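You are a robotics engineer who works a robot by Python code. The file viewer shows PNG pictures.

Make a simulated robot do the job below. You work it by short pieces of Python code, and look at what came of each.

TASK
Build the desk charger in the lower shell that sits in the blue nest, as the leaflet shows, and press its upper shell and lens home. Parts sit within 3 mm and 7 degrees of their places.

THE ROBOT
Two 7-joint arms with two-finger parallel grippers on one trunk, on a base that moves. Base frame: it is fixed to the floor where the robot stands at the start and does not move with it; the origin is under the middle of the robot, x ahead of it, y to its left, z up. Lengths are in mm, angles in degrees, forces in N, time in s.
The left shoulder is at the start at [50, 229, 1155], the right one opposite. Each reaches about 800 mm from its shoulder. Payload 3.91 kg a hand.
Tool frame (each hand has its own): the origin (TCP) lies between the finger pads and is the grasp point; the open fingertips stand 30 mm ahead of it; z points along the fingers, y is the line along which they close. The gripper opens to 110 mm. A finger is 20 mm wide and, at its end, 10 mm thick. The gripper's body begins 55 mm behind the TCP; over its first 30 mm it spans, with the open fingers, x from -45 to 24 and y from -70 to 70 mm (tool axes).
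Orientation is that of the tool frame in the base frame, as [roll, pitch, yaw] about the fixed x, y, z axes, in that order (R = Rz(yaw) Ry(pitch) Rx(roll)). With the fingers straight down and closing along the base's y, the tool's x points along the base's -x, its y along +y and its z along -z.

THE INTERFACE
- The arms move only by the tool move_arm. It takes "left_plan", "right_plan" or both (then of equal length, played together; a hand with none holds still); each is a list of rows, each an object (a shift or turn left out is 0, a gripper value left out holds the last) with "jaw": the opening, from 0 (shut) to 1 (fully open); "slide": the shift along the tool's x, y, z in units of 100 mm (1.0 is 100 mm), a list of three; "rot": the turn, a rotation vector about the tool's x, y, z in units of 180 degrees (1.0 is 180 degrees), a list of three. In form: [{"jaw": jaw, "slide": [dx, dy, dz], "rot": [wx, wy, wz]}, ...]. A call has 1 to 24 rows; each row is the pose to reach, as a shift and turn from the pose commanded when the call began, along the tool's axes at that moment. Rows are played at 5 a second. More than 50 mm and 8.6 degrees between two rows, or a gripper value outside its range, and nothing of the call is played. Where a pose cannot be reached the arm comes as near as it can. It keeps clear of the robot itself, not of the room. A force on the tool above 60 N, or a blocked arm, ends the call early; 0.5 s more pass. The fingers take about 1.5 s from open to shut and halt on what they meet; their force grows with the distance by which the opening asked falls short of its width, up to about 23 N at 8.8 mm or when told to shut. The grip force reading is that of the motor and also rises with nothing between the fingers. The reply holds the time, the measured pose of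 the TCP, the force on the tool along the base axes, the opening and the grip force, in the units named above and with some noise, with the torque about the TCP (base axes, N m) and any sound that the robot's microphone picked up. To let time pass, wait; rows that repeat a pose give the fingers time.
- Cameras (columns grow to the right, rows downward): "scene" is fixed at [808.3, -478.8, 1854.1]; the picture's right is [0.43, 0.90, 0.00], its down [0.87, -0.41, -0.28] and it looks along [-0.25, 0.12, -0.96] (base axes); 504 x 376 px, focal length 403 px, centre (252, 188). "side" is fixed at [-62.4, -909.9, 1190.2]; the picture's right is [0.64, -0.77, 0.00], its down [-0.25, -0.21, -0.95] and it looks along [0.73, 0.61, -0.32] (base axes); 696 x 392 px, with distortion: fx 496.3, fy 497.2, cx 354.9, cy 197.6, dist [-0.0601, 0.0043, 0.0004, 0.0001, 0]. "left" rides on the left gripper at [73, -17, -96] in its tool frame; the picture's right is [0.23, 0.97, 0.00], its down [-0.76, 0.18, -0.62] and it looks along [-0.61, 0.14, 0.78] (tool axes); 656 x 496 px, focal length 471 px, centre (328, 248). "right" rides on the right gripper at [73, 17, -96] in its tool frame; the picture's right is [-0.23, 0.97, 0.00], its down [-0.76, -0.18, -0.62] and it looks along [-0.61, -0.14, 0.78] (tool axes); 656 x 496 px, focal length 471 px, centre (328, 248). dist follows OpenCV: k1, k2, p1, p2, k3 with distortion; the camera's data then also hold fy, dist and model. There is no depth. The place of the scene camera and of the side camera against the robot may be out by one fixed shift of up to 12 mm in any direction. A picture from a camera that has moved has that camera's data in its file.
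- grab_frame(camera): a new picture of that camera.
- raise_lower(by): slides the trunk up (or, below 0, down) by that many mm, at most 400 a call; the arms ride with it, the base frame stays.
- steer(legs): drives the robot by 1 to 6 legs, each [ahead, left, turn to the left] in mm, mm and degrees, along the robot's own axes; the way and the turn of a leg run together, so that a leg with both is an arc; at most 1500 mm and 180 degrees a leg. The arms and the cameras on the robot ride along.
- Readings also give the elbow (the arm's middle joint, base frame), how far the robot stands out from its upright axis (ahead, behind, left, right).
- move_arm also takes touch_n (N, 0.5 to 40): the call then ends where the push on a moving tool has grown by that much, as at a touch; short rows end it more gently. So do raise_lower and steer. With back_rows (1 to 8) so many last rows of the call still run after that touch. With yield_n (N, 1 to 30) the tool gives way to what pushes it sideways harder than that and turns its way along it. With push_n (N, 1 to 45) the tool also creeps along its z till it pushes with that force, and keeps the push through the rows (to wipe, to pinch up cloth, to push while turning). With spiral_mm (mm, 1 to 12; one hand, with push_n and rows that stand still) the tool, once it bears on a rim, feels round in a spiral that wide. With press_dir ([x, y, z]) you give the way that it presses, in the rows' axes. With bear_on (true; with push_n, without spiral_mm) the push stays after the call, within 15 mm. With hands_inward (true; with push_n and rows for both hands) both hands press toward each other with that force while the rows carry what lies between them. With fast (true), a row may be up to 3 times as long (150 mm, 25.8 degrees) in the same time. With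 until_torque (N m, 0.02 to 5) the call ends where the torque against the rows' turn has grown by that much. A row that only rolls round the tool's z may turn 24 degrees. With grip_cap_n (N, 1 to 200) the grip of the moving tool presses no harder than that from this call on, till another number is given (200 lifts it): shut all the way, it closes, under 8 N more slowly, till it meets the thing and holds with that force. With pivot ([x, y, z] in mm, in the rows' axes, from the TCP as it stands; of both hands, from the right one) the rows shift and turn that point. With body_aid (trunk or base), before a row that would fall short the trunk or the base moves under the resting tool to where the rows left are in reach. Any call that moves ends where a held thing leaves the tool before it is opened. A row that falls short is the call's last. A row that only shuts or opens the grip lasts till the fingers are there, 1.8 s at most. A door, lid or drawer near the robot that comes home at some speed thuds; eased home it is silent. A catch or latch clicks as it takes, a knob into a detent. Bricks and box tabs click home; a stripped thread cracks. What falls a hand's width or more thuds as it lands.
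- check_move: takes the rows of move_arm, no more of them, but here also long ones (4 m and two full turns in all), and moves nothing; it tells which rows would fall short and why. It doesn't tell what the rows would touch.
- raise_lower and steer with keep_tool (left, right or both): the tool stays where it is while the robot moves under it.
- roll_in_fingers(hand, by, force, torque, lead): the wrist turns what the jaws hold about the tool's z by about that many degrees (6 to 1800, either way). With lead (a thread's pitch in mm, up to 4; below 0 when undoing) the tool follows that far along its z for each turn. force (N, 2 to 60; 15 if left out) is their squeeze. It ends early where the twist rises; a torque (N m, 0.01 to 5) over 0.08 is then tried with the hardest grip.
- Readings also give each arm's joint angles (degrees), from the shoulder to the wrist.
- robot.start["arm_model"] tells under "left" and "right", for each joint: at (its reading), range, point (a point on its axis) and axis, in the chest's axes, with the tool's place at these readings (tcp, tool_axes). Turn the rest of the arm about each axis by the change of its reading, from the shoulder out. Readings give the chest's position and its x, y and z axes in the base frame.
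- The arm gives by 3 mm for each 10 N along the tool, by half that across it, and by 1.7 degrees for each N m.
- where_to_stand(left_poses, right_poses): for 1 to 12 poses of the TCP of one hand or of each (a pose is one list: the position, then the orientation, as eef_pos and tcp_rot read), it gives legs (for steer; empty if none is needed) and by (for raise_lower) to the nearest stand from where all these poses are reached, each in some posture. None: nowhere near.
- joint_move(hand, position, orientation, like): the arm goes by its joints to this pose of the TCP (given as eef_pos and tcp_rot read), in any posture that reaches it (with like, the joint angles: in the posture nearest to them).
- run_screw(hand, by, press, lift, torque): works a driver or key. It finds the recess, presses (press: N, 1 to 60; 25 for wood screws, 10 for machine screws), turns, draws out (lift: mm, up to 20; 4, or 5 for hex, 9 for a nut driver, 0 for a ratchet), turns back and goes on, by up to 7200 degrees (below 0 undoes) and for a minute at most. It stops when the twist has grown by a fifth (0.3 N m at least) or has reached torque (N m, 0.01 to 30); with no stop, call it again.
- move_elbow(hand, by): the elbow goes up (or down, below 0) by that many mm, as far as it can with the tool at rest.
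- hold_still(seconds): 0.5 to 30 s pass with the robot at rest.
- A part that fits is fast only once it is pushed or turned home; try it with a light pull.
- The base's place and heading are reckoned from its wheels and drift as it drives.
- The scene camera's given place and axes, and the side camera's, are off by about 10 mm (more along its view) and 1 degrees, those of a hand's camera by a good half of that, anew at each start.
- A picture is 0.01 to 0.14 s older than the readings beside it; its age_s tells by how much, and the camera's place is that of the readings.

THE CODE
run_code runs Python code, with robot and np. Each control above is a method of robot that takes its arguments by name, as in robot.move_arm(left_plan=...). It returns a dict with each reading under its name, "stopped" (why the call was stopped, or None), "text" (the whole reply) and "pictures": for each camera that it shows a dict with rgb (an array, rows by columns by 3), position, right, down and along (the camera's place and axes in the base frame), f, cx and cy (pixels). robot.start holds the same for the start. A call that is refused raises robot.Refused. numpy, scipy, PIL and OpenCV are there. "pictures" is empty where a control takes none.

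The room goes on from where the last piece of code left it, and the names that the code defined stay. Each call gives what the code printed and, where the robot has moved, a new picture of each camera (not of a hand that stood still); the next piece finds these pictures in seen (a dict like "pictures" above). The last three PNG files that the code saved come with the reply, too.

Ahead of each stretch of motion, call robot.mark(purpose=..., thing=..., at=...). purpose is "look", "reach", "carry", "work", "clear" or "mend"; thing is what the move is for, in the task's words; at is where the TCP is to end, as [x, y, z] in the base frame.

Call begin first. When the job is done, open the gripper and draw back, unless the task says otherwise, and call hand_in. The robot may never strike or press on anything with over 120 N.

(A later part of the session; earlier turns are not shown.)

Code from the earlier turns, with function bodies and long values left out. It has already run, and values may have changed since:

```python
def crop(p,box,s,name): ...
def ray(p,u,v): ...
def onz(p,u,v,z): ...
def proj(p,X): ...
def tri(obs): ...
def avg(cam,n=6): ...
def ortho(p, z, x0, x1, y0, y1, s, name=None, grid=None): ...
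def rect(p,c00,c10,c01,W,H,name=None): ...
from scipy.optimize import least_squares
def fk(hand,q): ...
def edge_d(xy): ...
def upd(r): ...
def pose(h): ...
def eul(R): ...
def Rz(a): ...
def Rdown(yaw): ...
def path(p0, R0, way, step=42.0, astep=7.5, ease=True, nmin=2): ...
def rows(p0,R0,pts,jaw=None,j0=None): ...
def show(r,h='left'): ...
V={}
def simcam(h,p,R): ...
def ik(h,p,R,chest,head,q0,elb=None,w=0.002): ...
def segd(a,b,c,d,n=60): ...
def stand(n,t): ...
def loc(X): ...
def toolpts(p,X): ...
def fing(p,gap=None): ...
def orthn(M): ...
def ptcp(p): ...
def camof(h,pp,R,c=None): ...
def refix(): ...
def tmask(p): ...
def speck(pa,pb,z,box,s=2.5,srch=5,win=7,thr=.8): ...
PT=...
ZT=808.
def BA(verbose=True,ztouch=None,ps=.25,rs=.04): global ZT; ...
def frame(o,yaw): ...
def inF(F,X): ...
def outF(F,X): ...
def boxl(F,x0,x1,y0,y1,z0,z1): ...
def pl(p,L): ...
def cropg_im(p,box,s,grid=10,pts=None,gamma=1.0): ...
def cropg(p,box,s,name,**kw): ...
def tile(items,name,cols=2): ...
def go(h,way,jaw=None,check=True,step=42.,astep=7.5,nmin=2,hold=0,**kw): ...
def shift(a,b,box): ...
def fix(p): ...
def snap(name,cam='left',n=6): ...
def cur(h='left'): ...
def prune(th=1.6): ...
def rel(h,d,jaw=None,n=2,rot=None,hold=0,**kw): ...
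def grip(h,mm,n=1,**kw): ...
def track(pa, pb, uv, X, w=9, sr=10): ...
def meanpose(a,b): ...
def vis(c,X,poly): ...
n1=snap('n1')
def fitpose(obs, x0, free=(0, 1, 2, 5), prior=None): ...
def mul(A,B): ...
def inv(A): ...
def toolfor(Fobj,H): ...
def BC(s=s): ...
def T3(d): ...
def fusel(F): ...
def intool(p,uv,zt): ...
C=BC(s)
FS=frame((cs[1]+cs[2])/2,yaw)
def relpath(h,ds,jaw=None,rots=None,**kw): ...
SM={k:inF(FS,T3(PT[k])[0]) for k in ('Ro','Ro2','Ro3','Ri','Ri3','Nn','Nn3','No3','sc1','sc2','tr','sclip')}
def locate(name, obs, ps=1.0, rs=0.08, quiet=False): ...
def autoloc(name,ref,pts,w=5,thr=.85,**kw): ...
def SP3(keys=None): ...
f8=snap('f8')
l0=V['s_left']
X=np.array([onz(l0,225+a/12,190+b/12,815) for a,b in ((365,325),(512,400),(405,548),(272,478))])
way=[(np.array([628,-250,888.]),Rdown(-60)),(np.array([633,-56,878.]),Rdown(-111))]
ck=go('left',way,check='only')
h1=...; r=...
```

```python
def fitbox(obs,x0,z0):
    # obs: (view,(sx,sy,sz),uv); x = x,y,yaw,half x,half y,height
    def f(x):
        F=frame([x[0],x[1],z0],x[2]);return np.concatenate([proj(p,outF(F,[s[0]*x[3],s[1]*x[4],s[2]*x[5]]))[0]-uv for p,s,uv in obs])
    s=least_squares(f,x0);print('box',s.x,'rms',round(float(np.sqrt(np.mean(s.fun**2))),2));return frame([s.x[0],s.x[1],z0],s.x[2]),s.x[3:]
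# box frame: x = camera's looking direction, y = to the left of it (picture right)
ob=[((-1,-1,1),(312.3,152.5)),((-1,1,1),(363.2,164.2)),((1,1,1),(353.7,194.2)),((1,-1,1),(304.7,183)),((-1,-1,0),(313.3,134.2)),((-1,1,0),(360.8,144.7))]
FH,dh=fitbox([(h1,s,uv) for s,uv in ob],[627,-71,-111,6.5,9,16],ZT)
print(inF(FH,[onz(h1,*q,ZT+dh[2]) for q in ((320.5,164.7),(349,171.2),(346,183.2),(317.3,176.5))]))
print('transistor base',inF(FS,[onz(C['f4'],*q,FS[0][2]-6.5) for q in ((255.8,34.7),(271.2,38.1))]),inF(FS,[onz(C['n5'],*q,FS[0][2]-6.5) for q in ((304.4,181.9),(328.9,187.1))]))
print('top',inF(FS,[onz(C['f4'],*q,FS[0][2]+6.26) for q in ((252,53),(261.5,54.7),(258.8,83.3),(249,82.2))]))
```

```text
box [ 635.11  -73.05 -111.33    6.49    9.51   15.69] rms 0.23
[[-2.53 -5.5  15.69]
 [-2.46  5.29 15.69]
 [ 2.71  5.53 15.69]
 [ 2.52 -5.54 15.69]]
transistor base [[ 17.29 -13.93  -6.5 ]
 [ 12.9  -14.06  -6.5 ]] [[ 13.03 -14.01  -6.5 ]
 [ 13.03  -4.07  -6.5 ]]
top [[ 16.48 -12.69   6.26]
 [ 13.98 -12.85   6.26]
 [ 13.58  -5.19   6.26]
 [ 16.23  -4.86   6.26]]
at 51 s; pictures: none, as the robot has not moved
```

```python
R=Rdown(-111.3);tg=outF(FH,[2,0,15.8-6.3+30])
r=go('left',[(tg+[0,0,16],R),(tg,R)],jaw=28,step=14,hold=1)
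h2=snap('h2')
L=boxl(FH,-6.5,6.5,-9.5,9.5,0,15.7)
cropg(h2,(250,110,410,240),7,'a.png',gamma=.8,pts=pl(h2,L))
```

```text
t 52.9 stop None pos [634.3, -74.5, 839.0] rot [180.0, 0.0, 68.6] F [-0.5, -0.6, 1.0] T [0.0, 0.0, 0.0] gap 28.1 grip 0.0 q [36.3, 100.3, -145.1, 114.0, -51.4, -23.7, 100.1] elb [717.6, -145.9, 1311.1] chest [186.2, -214.3, 1281.5]
  >> left joints allow a turn about the tool's z of: [280.0, -70.0]
  >> stops so far: 1
  err [-0.04 -0.06 -0.3 ] [-0.09 -0.09 -0.08]
h2 tcp [634.34 -74.97 838.88] [179.89   0.05  68.62] cam-rd [ 0.14 -1.57 -0.4 ]
at 53 s; pictures: scene, left, side, a.png
```

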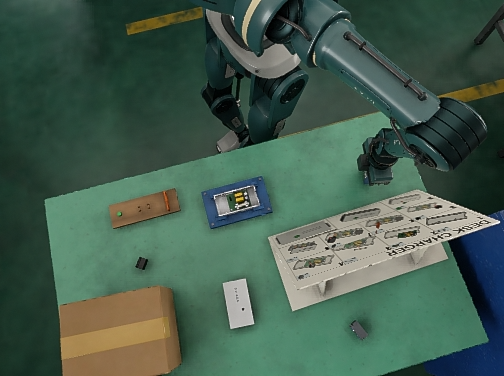

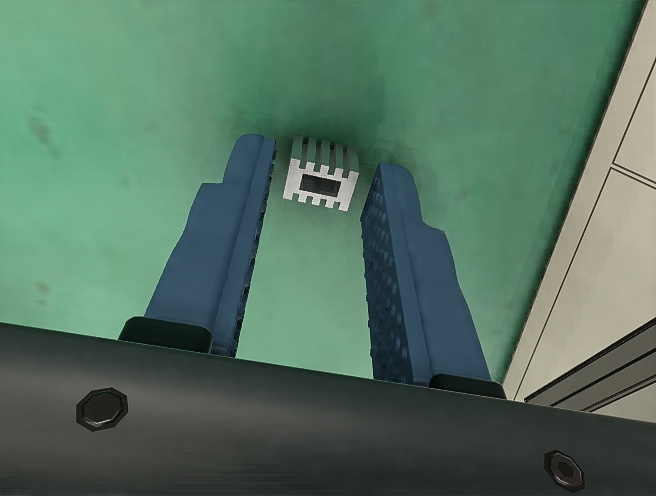

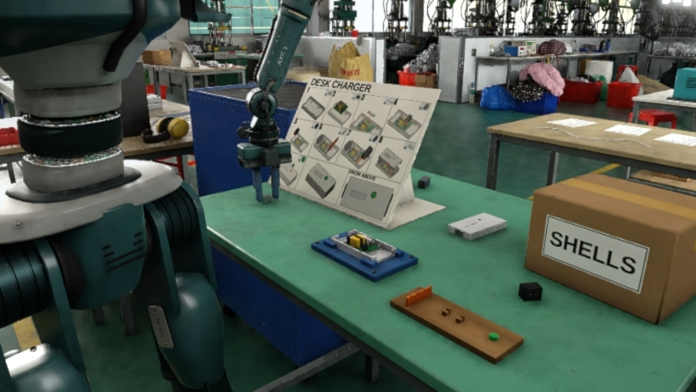

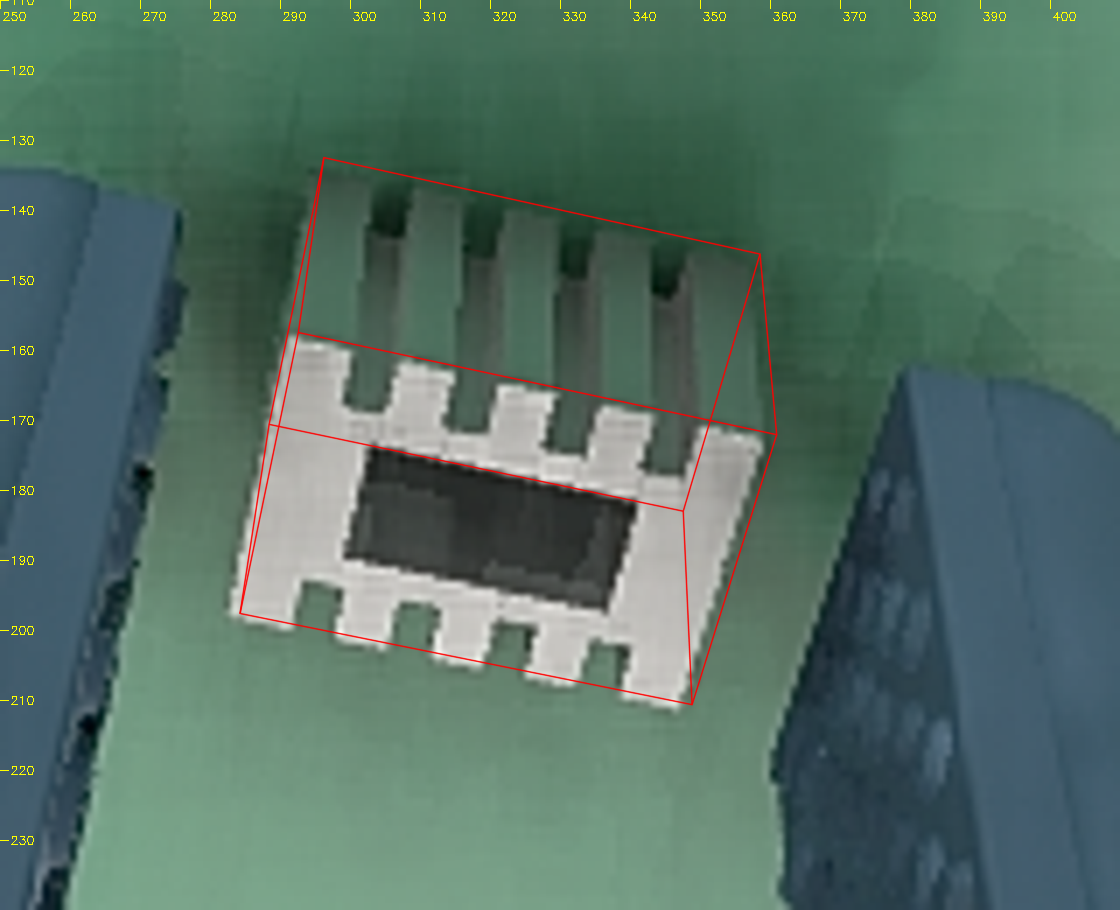

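```python
r=grip('left',0,grip_cap_n=20)
h3=snap('h3')
cropg(h3,(270,120,380,225),10,'a.png',gamma=.8)
```

```text
t 53.6 stop None pos [634.3, -74.4, 839.2] rot [180.0, 0.0, 68.6] F [0.0, 0.5, -0.1] T [-0.03, -0.03, 0.01] gap 18.6 grip 18.5 q [36.3, 100.4, -145.1, 114.0, -51.3, -23.7, 100.0] elb [717.6, -145.9, 1311.1] chest [186.1, -214.2, 1281.4]
  >> left joints allow a turn about the tool's z of: [280.0, -70.0]
  >> stops so far: 1
h3 tcp [634.33 -74.87 839.05] [179.88   0.04  68.64] cam-rd [ 0.12 -1.57 -0.51]
at 54 s; pictures: scene, left, side, a.png
```

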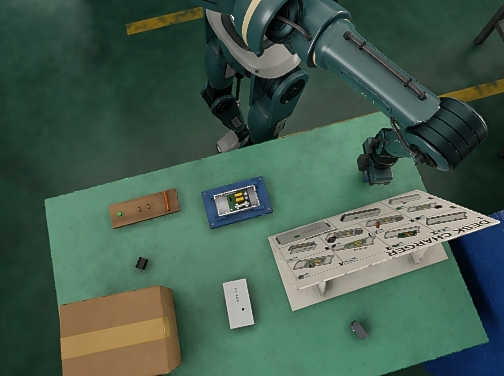

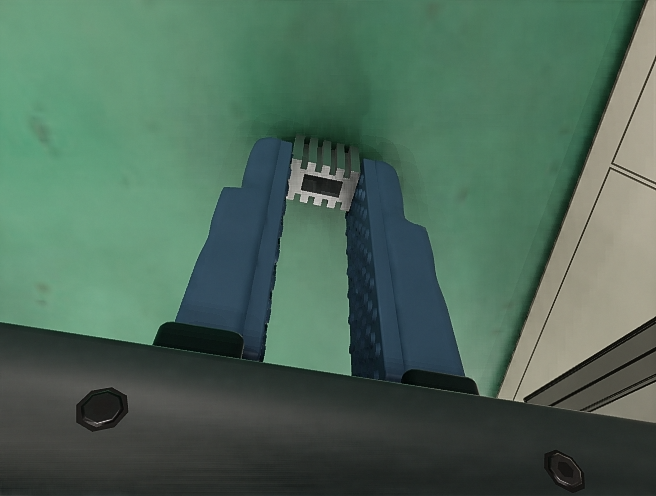

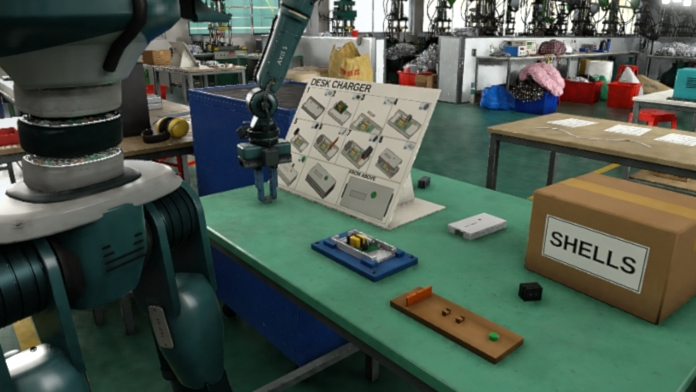

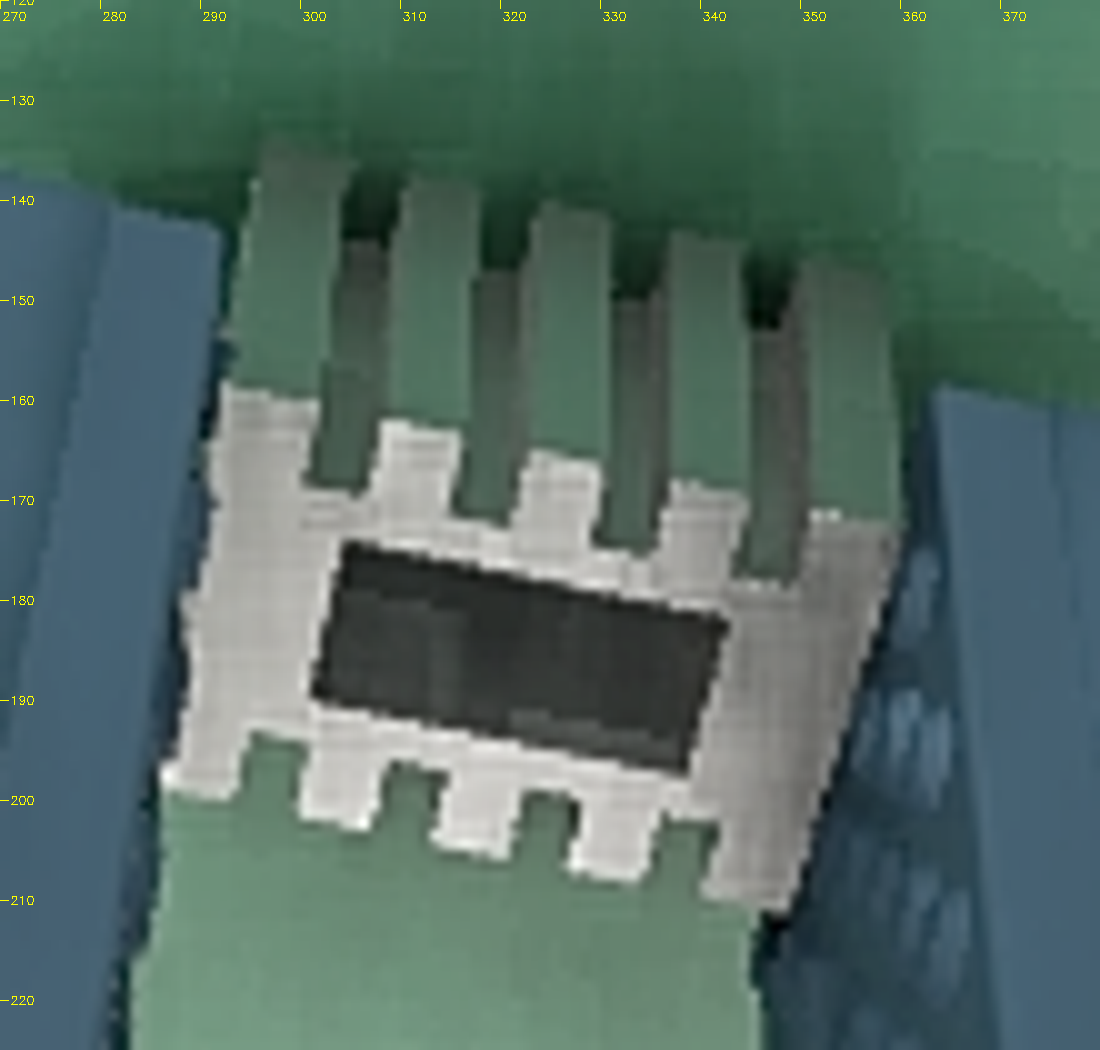

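```python
ob=[((-1,-1,1),(292,158.4)),((-1,1,1),(360,172.7)),((1,1,1),(348.8,211.3)),((1,-1,1),(285,198.5)),((-1,-1,0),(296,133.7)),((-1,1,0),(358.3,147))]
FH,dh=fitbox([(h3,s,uv) for s,uv in ob],[635,-73,-111,6.5,9.5,16],ZT)
sl=inF(FH,[onz(h3,*q,ZT+dh[2]) for q in ((304.3,174),(342.8,181.7),(338.7,197.5),(301,189.7))]);print(sl,sl.mean(0))
HH=mul(inv(h3['tcp']),FH);print(HH[0],eul(HH[1]))
Tg=toolfor((outF(FS,[15.1,-9,13]),FS[1]),HH);print(Tg[0],eul(Tg[1]))
p0,R0=cur()
way=[(p0+[0,-10,35],R0),(np.array([618,-260,886.]),Rdown(-104)),(Tg[0]+[6,14,7],Tg[1]),Tg]
ck=go('left',way,check='only',step=36)
if 'every row is in reach' in ck['text']:
    robot.mark(purpose='carry',thing='heat sink',at=[float(Tg[0][0]),float(Tg[0][1]),float(Tg[0][2]-19.5)])
    r=go('left',way,step=36,hold=1)
    h4=snap('h4');cropg(h4,(210,0,470,260),5,'a.png',gamma=.8)
```

```text
box [ 634.99  -73.33 -110.81    6.5     9.47   15.6 ] rms 0.25
[[-2.61 -5.45 15.6 ]
 [-2.63  5.45 15.6 ]
 [ 2.65  5.54 15.6 ]
 [ 2.53 -5.41 15.6 ]] [-0.01  0.03 15.6 ]
[ 1.71 -0.03 39.37] [179.88  -0.05 179.45]
[ 534.67 -434.77  877.7 ] [179.88   0.04  79.02]
13 every row is in reach
t 56.7 stop None pos [534.5, -434.9, 877.6] rot [-180.0, 0.0, 78.7] F [-0.8, -1.1, 0.0] T [-0.01, -0.01, 0.02] gap 18.6 grip 17.7 q [5.3, 70.7, -43.9, 125.0, 50.9, -73.1, 29.8] elb [707.4, -210.4, 1168.9] chest [185.7, -214.0, 1281.3]
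  >> left joints allow a turn about the tool's z of: [210.0, -210.0]
  >> stops so far: 1
  err [-0.25 -0.63 -0.12] [ 0.02  0.16 -0.31]
h4 tcp [ 534.42 -435.4   877.58] [-179.96    0.06   78.71] cam-rd [-0.26 -1.68 -0.08]
at 57 s; pictures: scene, left, side, a.png
```

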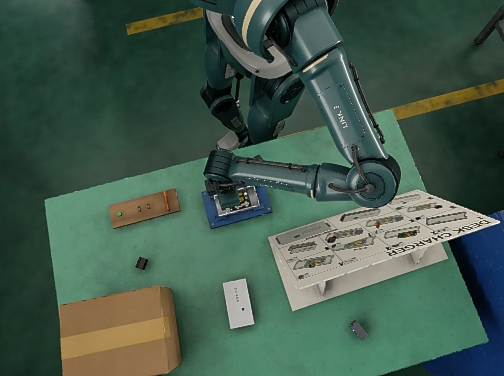

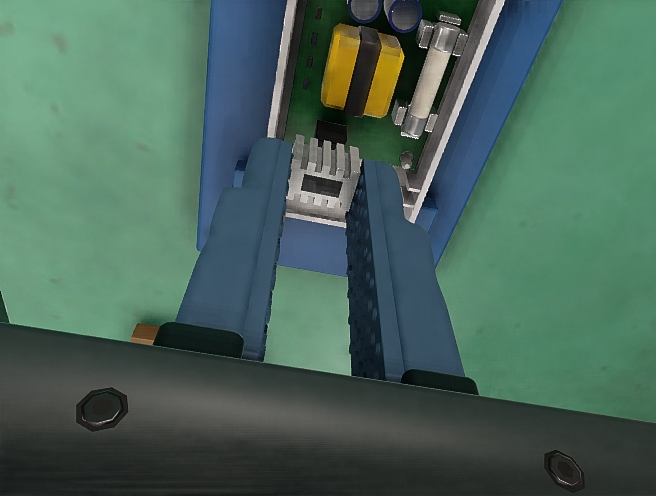

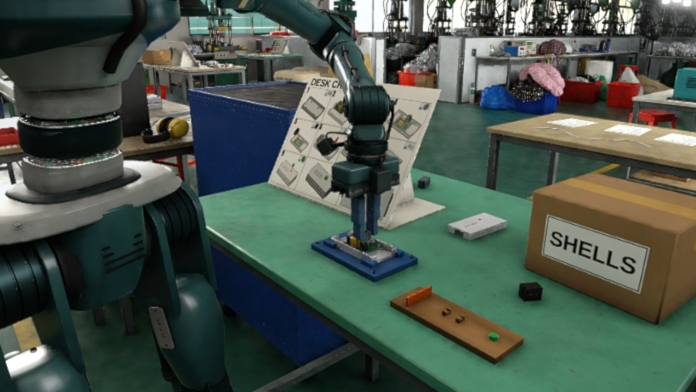

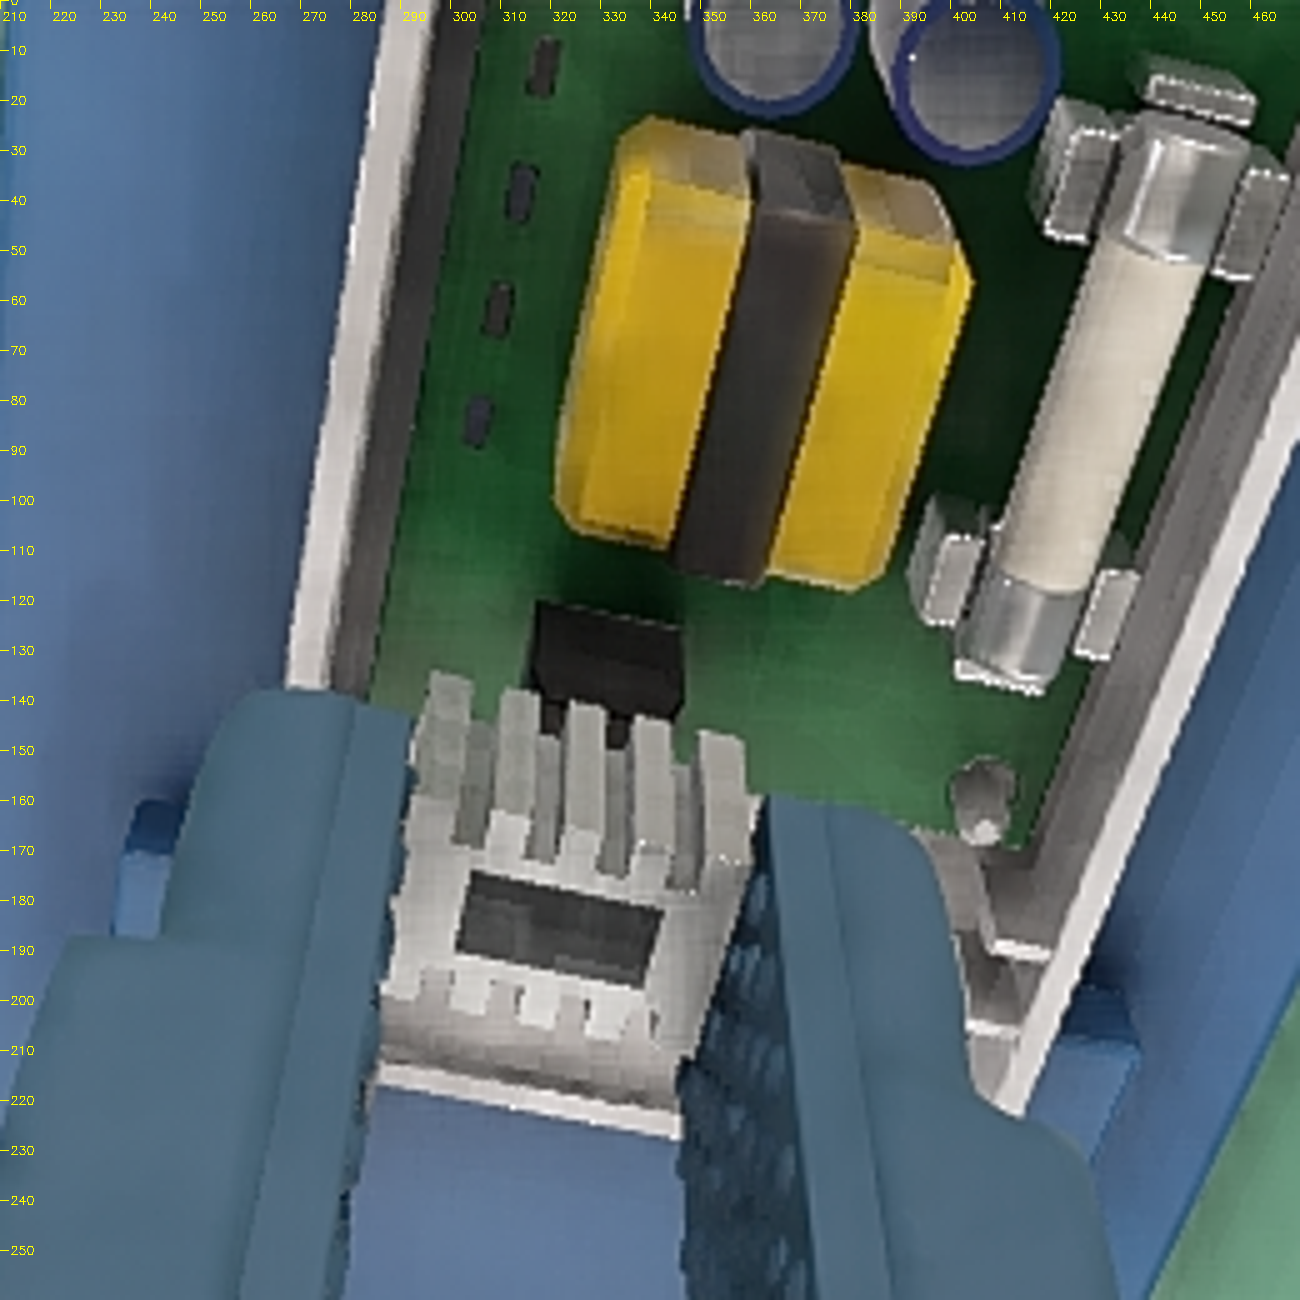

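```python
zb=FS[0][2]-6.5
smd=[inF(FS,onz(C['f8'],*q,zb+.8)) for q in ((379.6,22.2),(358.2,16.9),(336.4,11.1),(314.4,6))]
smd2=[inF(FS,onz(C['n5'],*q,zb+.8)) for q in ((305.6,101.9),(301.9,120.4),(298.1,137.7),(294.4,154.4))]
print(np.array(smd),np.array(smd2))
for i in range(4): SM['smd%d'%i]=(smd[i]+smd2[i])/2
ob=[(outF(FS,SM['smd%d'%i]),q) for i,q in enumerate(((318.8,13),(314.4,38.4),(310,61.8),(305.6,84.2)))]
ob+=[(outF(FS,SM[k]),q) for k,q in (('sc2',(405.2,15)),('sclip',(426.4,37)),('fclip',(400.2,115.6)),('ribB',(409,189)),('ribA',(403.6,204.8)))]
ob+=[(outF(FS,[13,-14,-6.5]),(317.4,120)),(outF(FS,[13,-4.05,-6.5]),(346.8,124.6))]
c=locate('h4',ob)
print('transistor base',inF(FS,[onz(c,*q,zb) for q in ((317.4,120),(346.8,124.6))]))
Fn=mul(c['tcp'],HH);print('sink',inF(FS,Fn[0]),eul(FS[1].T@Fn[1]),'slip',shift(h3,h4,(298,168,348,200)))
```

```text
[[-19.2  -19.99  -5.7 ]
 [-12.31 -19.91  -5.7 ]
 [ -5.34 -19.95  -5.7 ]
 [  1.56 -19.77  -5.7 ]] [[-19.06 -20.12  -5.7 ]
 [-12.08 -20.03  -5.7 ]
 [ -5.19 -20.07  -5.7 ]
 [  1.79 -20.12  -5.7 ]]
locate h4 11 corr [-1.84 -0.79 -0.11 -0.    0.01  0.04] rms px 0.54
transistor base [[ 12.94 -13.94  -6.5 ]
 [ 12.36  -4.03  -6.5 ]]
sink [ 16.89 -10.9   12.77] [-0.16 -0.01 -0.28] slip [-0.09  0.14]
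at 57 s; pictures: none, as the robot has not moved
```

```python
dl=FS[1]@np.array([-1.9,1.9,0])
r=relpath('left',[dl*.7+[0,0,-2],dl+[0,0,-4.8],dl+[0,0,-4.8]],rots=[[0,0,.3]]*3)
h5=snap('h5')
SM['trA']=np.array([12.94,-13.94,-6.5]);SM['trB']=np.array([12.4,-4.03,-6.5])
V['h5']['tcp']=(h5['tcp'][0]+(C['h4']['tcp'][0]-h4['tcp'][0]),h5['tcp'][1]);h5.update(camof('left',*h5['tcp']))
c=autoloc('h5','h4',SP3(['smd0','smd1','smd2','smd3','sc2','sclip','fclip','ribA','ribB'])+[outF(FS,x) for x in ([20.2,19.3,-5],[3,-5,9],[-17,-5,9],[-26.5,16,1])],w=4)
Fn=mul(c['tcp'],HH);print('sink',inF(FS,Fn[0]),eul(FS[1].T@Fn[1]))
L=boxl(Fn,-2.6,2.6,-5.5,5.5,-14.4,0)
cropg(h5,(270,100,390,220),9,'a.png',gamma=.6,pts=pl(c,L))
```

```text
t 57.5 stop None pos [536.1, -434.8, 872.0] rot [-179.8, 0.0, 79.3] F [0.4, 0.5, -0.3] T [0.04, -0.02, 0.0] gap 18.6 grip 17.6 q [4.7, 70.7, -44.1, 124.3, 50.4, -72.1, 30.0] elb [706.6, -208.5, 1167.4] chest [185.7, -214.1, 1281.3]
  >> left joints allow a turn about the tool's z of: [210.0, -210.0]
  >> stops so far: 1
  moved [ 2.09  1.12 -5.31] [0.07 0.16 0.58]
h5 tcp [ 536.51 -434.28  872.26] [-179.79    0.02   79.29] cam-rd [1.36 1.72 0.88]
locate h5 4 corr [ 0.3   0.83  0.39 -0.01 -0.01  0.01] rms px 0.3
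sink [14.51 -9.03  7.84] [-0.32  0.03  0.28]
at 57 s; pictures: scene, left, side, a.png
```

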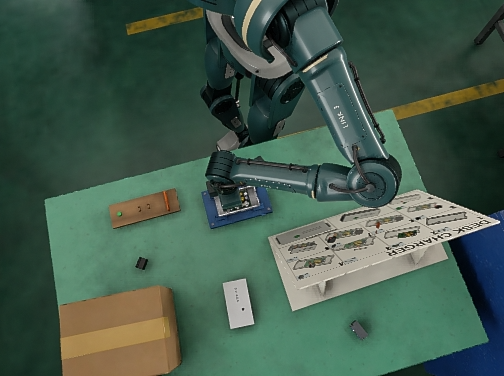

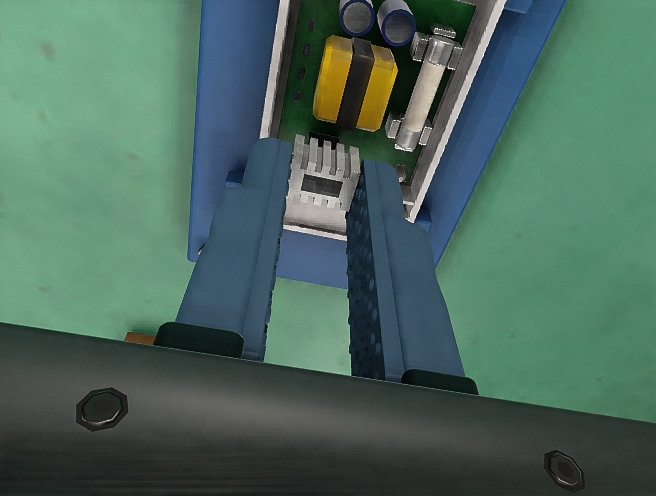

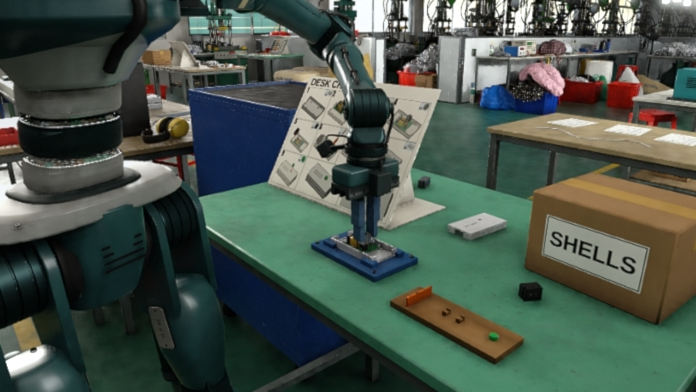

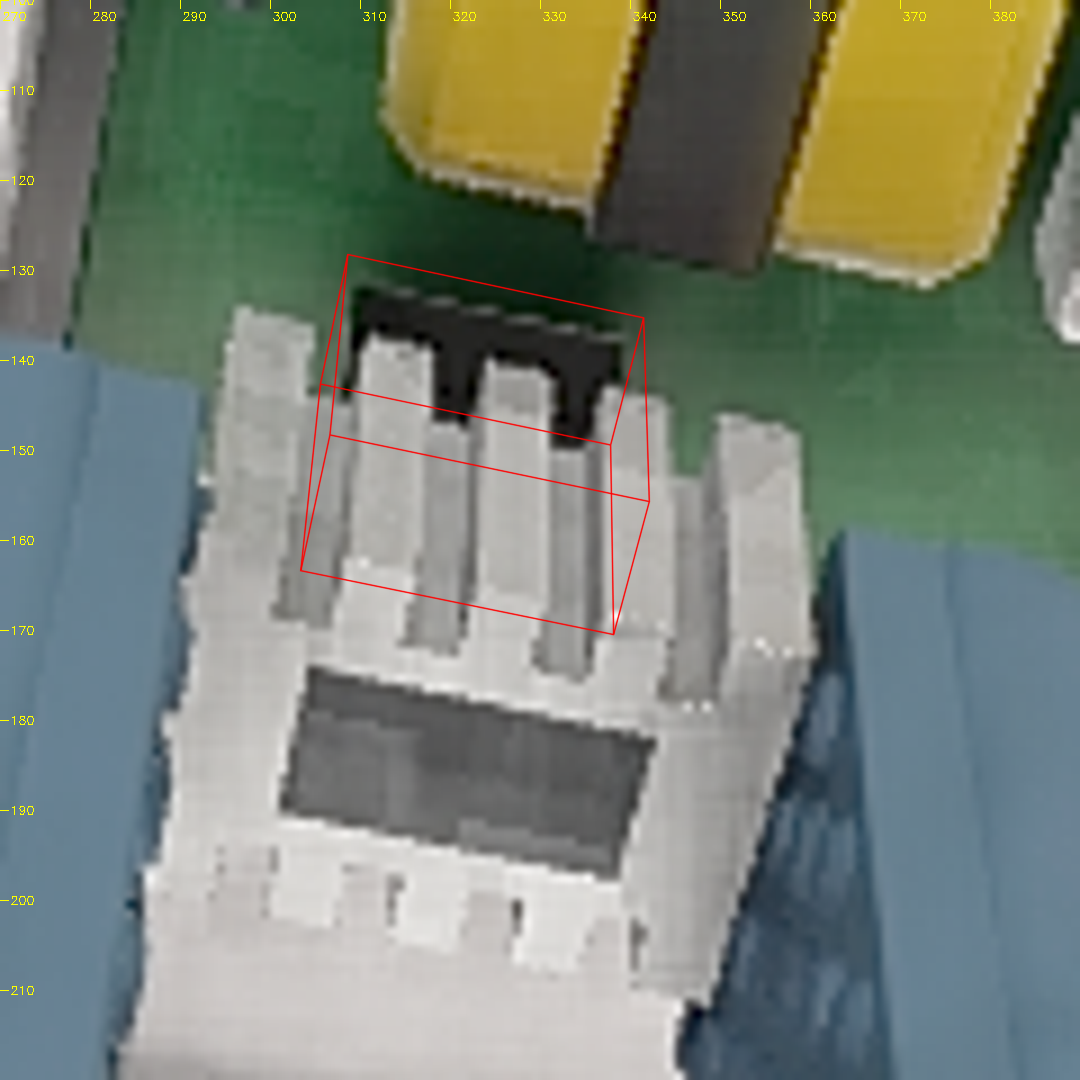

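```python
dl=FS[1]@np.array([.6,0,0])
r=relpath('left',[dl+[0,0,-z] for z in (.5,2.5,5,8,11,13.5,15,16.5)],touch_n=5)
h6=snap('h6')
h6['tcp']=(h6['tcp'][0]+np.array([-1.5,0,.2]),h6['tcp'][1]);h6.update(camof('left',*h6['tcp']))
c=autoloc('h6','h5',SP3(['smd0','smd1','smd2','smd3','sc1','sc2','sclip','fclip','ribA','ribB'])+[outF(FS,x) for x in ([20.2,19.3,-5],[3,-5,9],[-17,-5,9],[-26.5,16,1])],w=4,thr=.8)
Fn=mul(c['tcp'],HH);print('sink',inF(FS,Fn[0]),eul(FS[1].T@Fn[1]),'slip',shift(h3,h6,(298,168,348,200)))
cropg(h6,(250,80,430,240),6,'a.png',gamma=.6)
```

```text
t 59.8 stop stopped in row 8 (left hand): the force on the tool changed by as much as was asked; the commanded pose now lies on the row's line, as far along as the tool got pos [536.3, -435.1, 857.8] rot [-179.8, 0.0, 79.3] F [-0.6, 0.6, 2.0] T [0.02, 0.01, 0.02] gap 18.6 grip 17.6 q [4.4, 68.8, -44.9, 121.9, 48.9, -71.2, 29.2] elb [705.5, -210.2, 1157.5] chest [185.6, -214.0, 1281.2]
  >> left joints allow a turn about the tool's z of: [210.0, -210.0]
  >> heard: snap
  >> stops so far: 1
  >> stopped in row 8 (left hand): the force on the tool changed by as much as was asked; the commanded pose now lies on the row's line, as far along as the tool got
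  moved [ -0.11  -1.02 -14.59] [ 0.   -0.07 -0.02]
h6 tcp [ 536.4  -435.3   857.67] [-179.86    0.     79.27] cam-rd [ 0.32 -0.67 -0.42]
locate h6 5 corr [-0.15  0.62  0.76 -0.02  0.01 -0.05] rms px 0.57
sink [14.98 -9.13 -6.06] [-0.27  0.02  0.2 ] slip [-0.1   0.11]
at 60 s; pictures: scene, left, side, a.png
```

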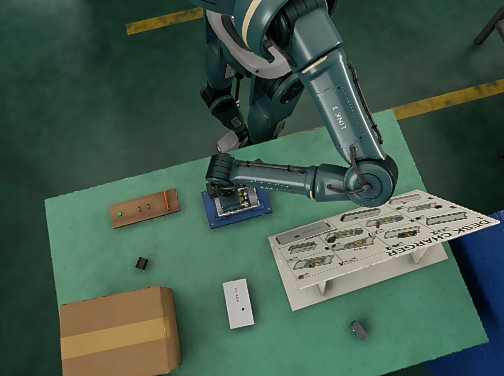

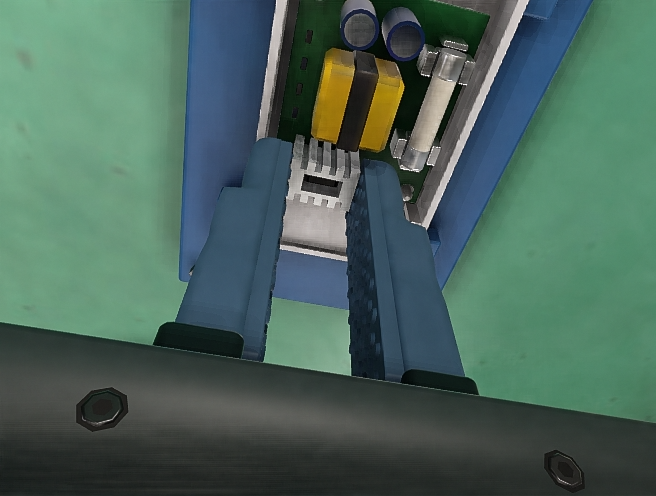

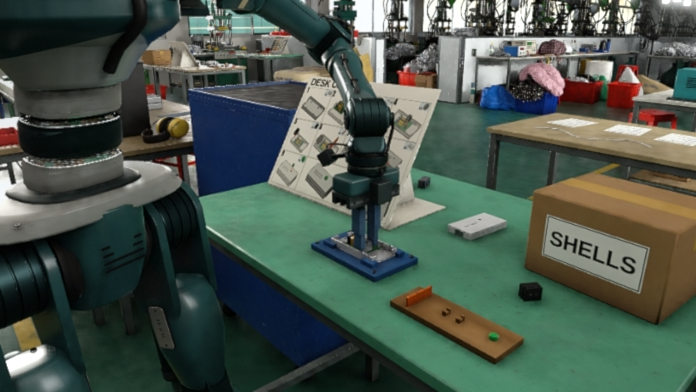

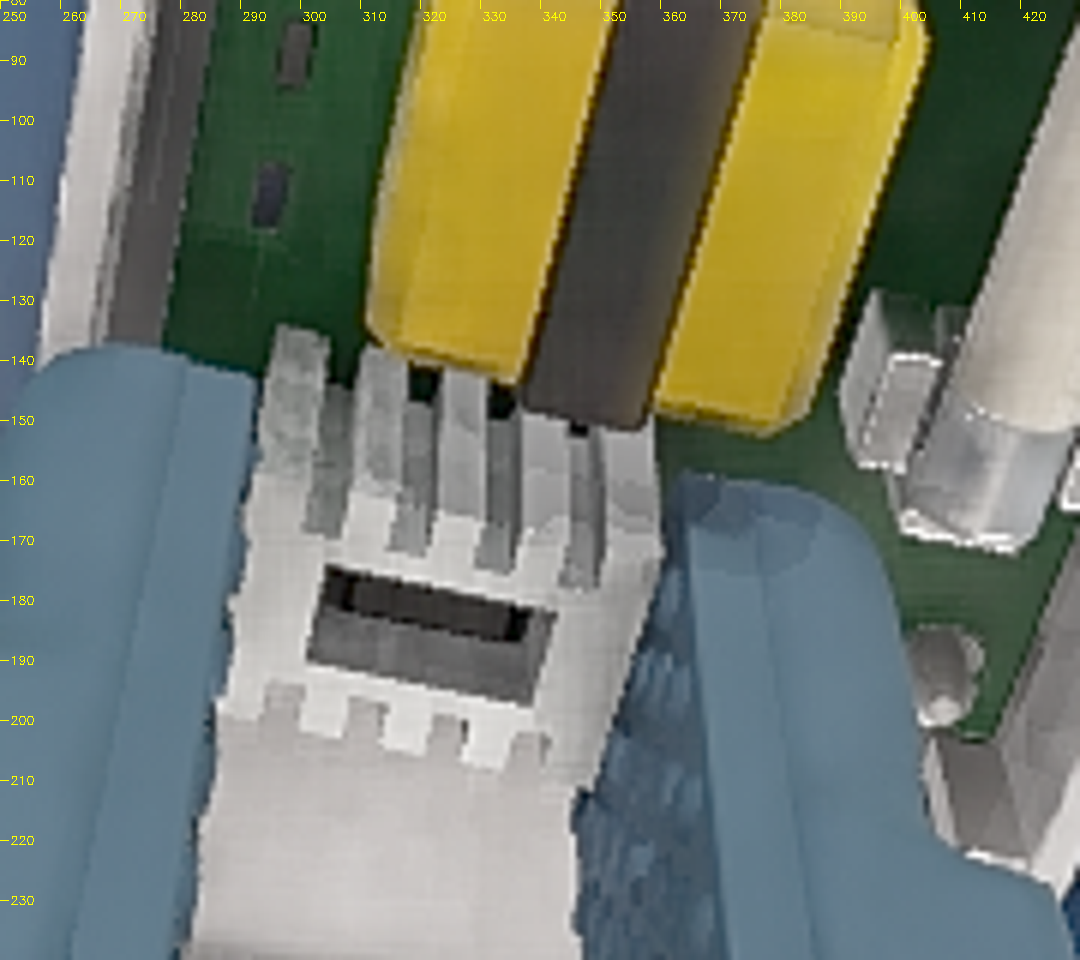

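```python
robot.mark(purpose='clear',thing='heat sink',at=[536.,-440.,890.])
r=upd(robot.move_arm(left_plan=[{'jaw':23.5/110},{'slide':[0,0,-.03]},{'slide':[0,0,-.15]},{'slide':[0,0,-.30]},{'slide':[0,0,-.38]}]));show(r)
h7=snap('h7')
cropg(h7,(230,0,470,230),5,'a.png',gamma=.8)
for n,pts in (('w1',((222,356),(388,299),(443,389))),('w2',((160,262),(259,287.5),(0,224))),('w3',((0,284),(130,311)))):
    print(n,[onz(C[n],*q,ZT).round(1).tolist() for q in pts])
print({k:T3(PT[k])[0].round(1).tolist() for k in PT if k.startswith('i_')})
```

```text
t 61.3 stop None pos [535.2, -433.9, 896.0] rot [-179.8, 0.0, 79.3] F [-0.7, -0.1, 0.0] T [0.0, -0.04, -0.02] gap 23.5 grip 0.0 q [5.7, 73.3, -42.4, 127.6, 53.5, -73.9, 30.9] elb [712.2, -211.7, 1182.4] chest [185.7, -214.1, 1281.3]
  >> left joints allow a turn about the tool's z of: [200.0, -200.0]
  >> stops so far: 1
h7 tcp [ 535.7  -434.41  896.06] [-179.77    0.02   79.28] cam-rd [ 1.68 -1.69  0.19]
w1 [[637.0, -816.5, 799.7], [677.8, -665.0, 799.7], [804.6, -697.9, 799.7]]
w2 [[663.4, -717.2, 799.7], [678.7, -663.5, 799.7], [643.2, -796.2, 799.7]]
w3 [[651.7, -769.6, 799.7], [664.7, -718.1, 799.7]]
{'i_ftn': [571.4, -702.7, 819.8], 'i_ftf': [589.6, -720.2, 822.7], 'i_btn': [583.1, -687.7, 822.1], 'i_btf': [603.4, -707.2, 821.8], 'i_gtf': [594.6, -716.8, 821.3], 'i_bbn': [584.0, -688.5, 800.5], 'i_gbn': [574.4, -697.5, 801.6], 'i_fbn': [570.0, -701.5, 802.2]}
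at 61 s; pictures: scene, left, side, a.png
```

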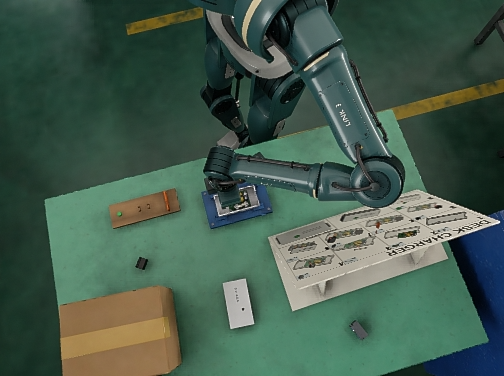

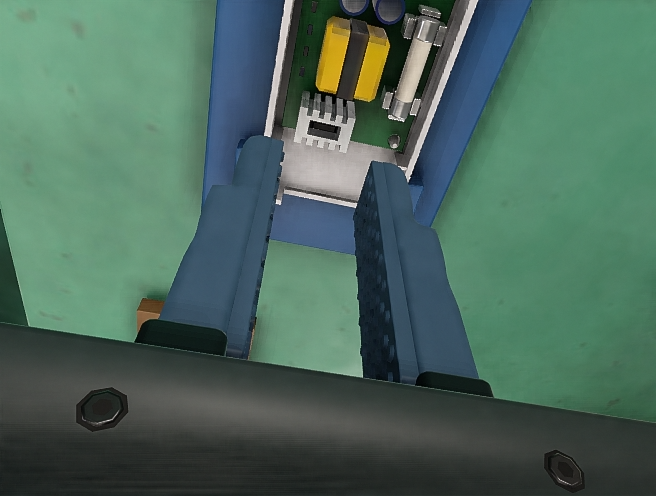

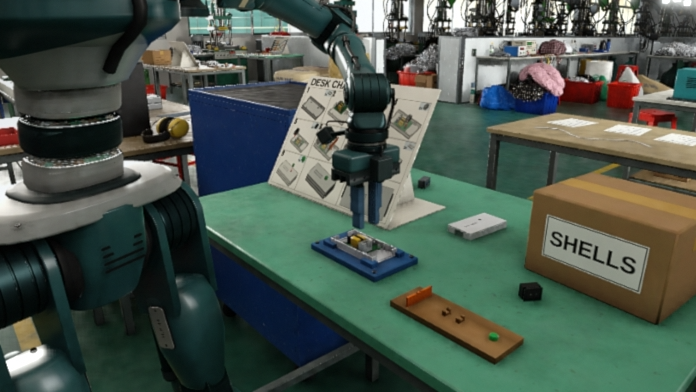

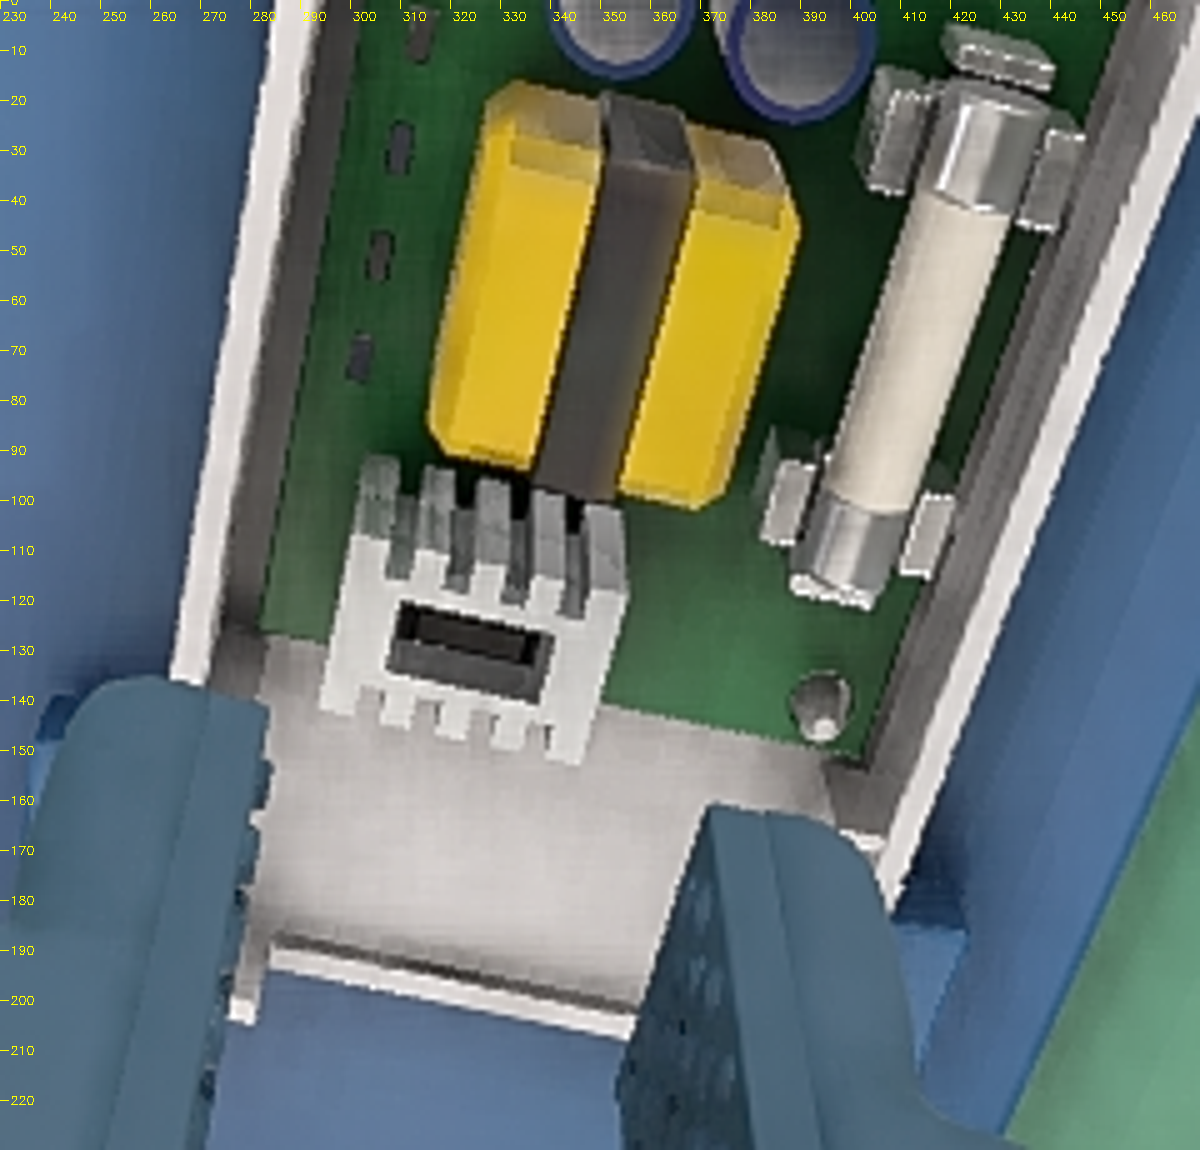

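```python
ic=np.array([587.3,-704,0]);R=Rdown(45.5)
tg=ic+Rz(45.5)@[-10,0,0]+[0,0,884]
way=[(tg,R)]
ck=go('left',way,check='only',astep=8.)
if 'every row is in reach' in ck['text']:
    robot.mark(purpose='reach',thing='mains inlet',at=[587.3,-704.,842.])
    r=go('left',way,jaw=42,astep=8.,hold=1)
    i1=snap('i1');cropg(i1,(240,70,420,230),7,'a.png',gamma=.55)
```

```text
20 every row is in reach
t 65.8 stop None pos [579.7, -711.5, 882.5] rot [-179.9, 0.3, -134.6] F [-0.7, 0.2, 0.2] T [0.0, 0.0, -0.02] gap 41.4 grip 0.0 q [41.1, 24.3, -26.8, 59.9, 34.7, -92.6, 135.6] elb [566.8, -411.7, 1080.2] chest [186.1, -212.7, 1281.3]
  >> left joints allow a turn about the tool's z of: [320.0, -70.0]
  >> stops so far: 1
  err [ 0.09 -0.19 -1.38] [ 0.14 -0.32 -0.05]
i1 tcp [ 580.38 -711.32  882.62] [-179.87    0.33 -134.55] cam-rd [2.26 0.6  0.41]
at 66 s; pictures: scene, left, side, a.png
```

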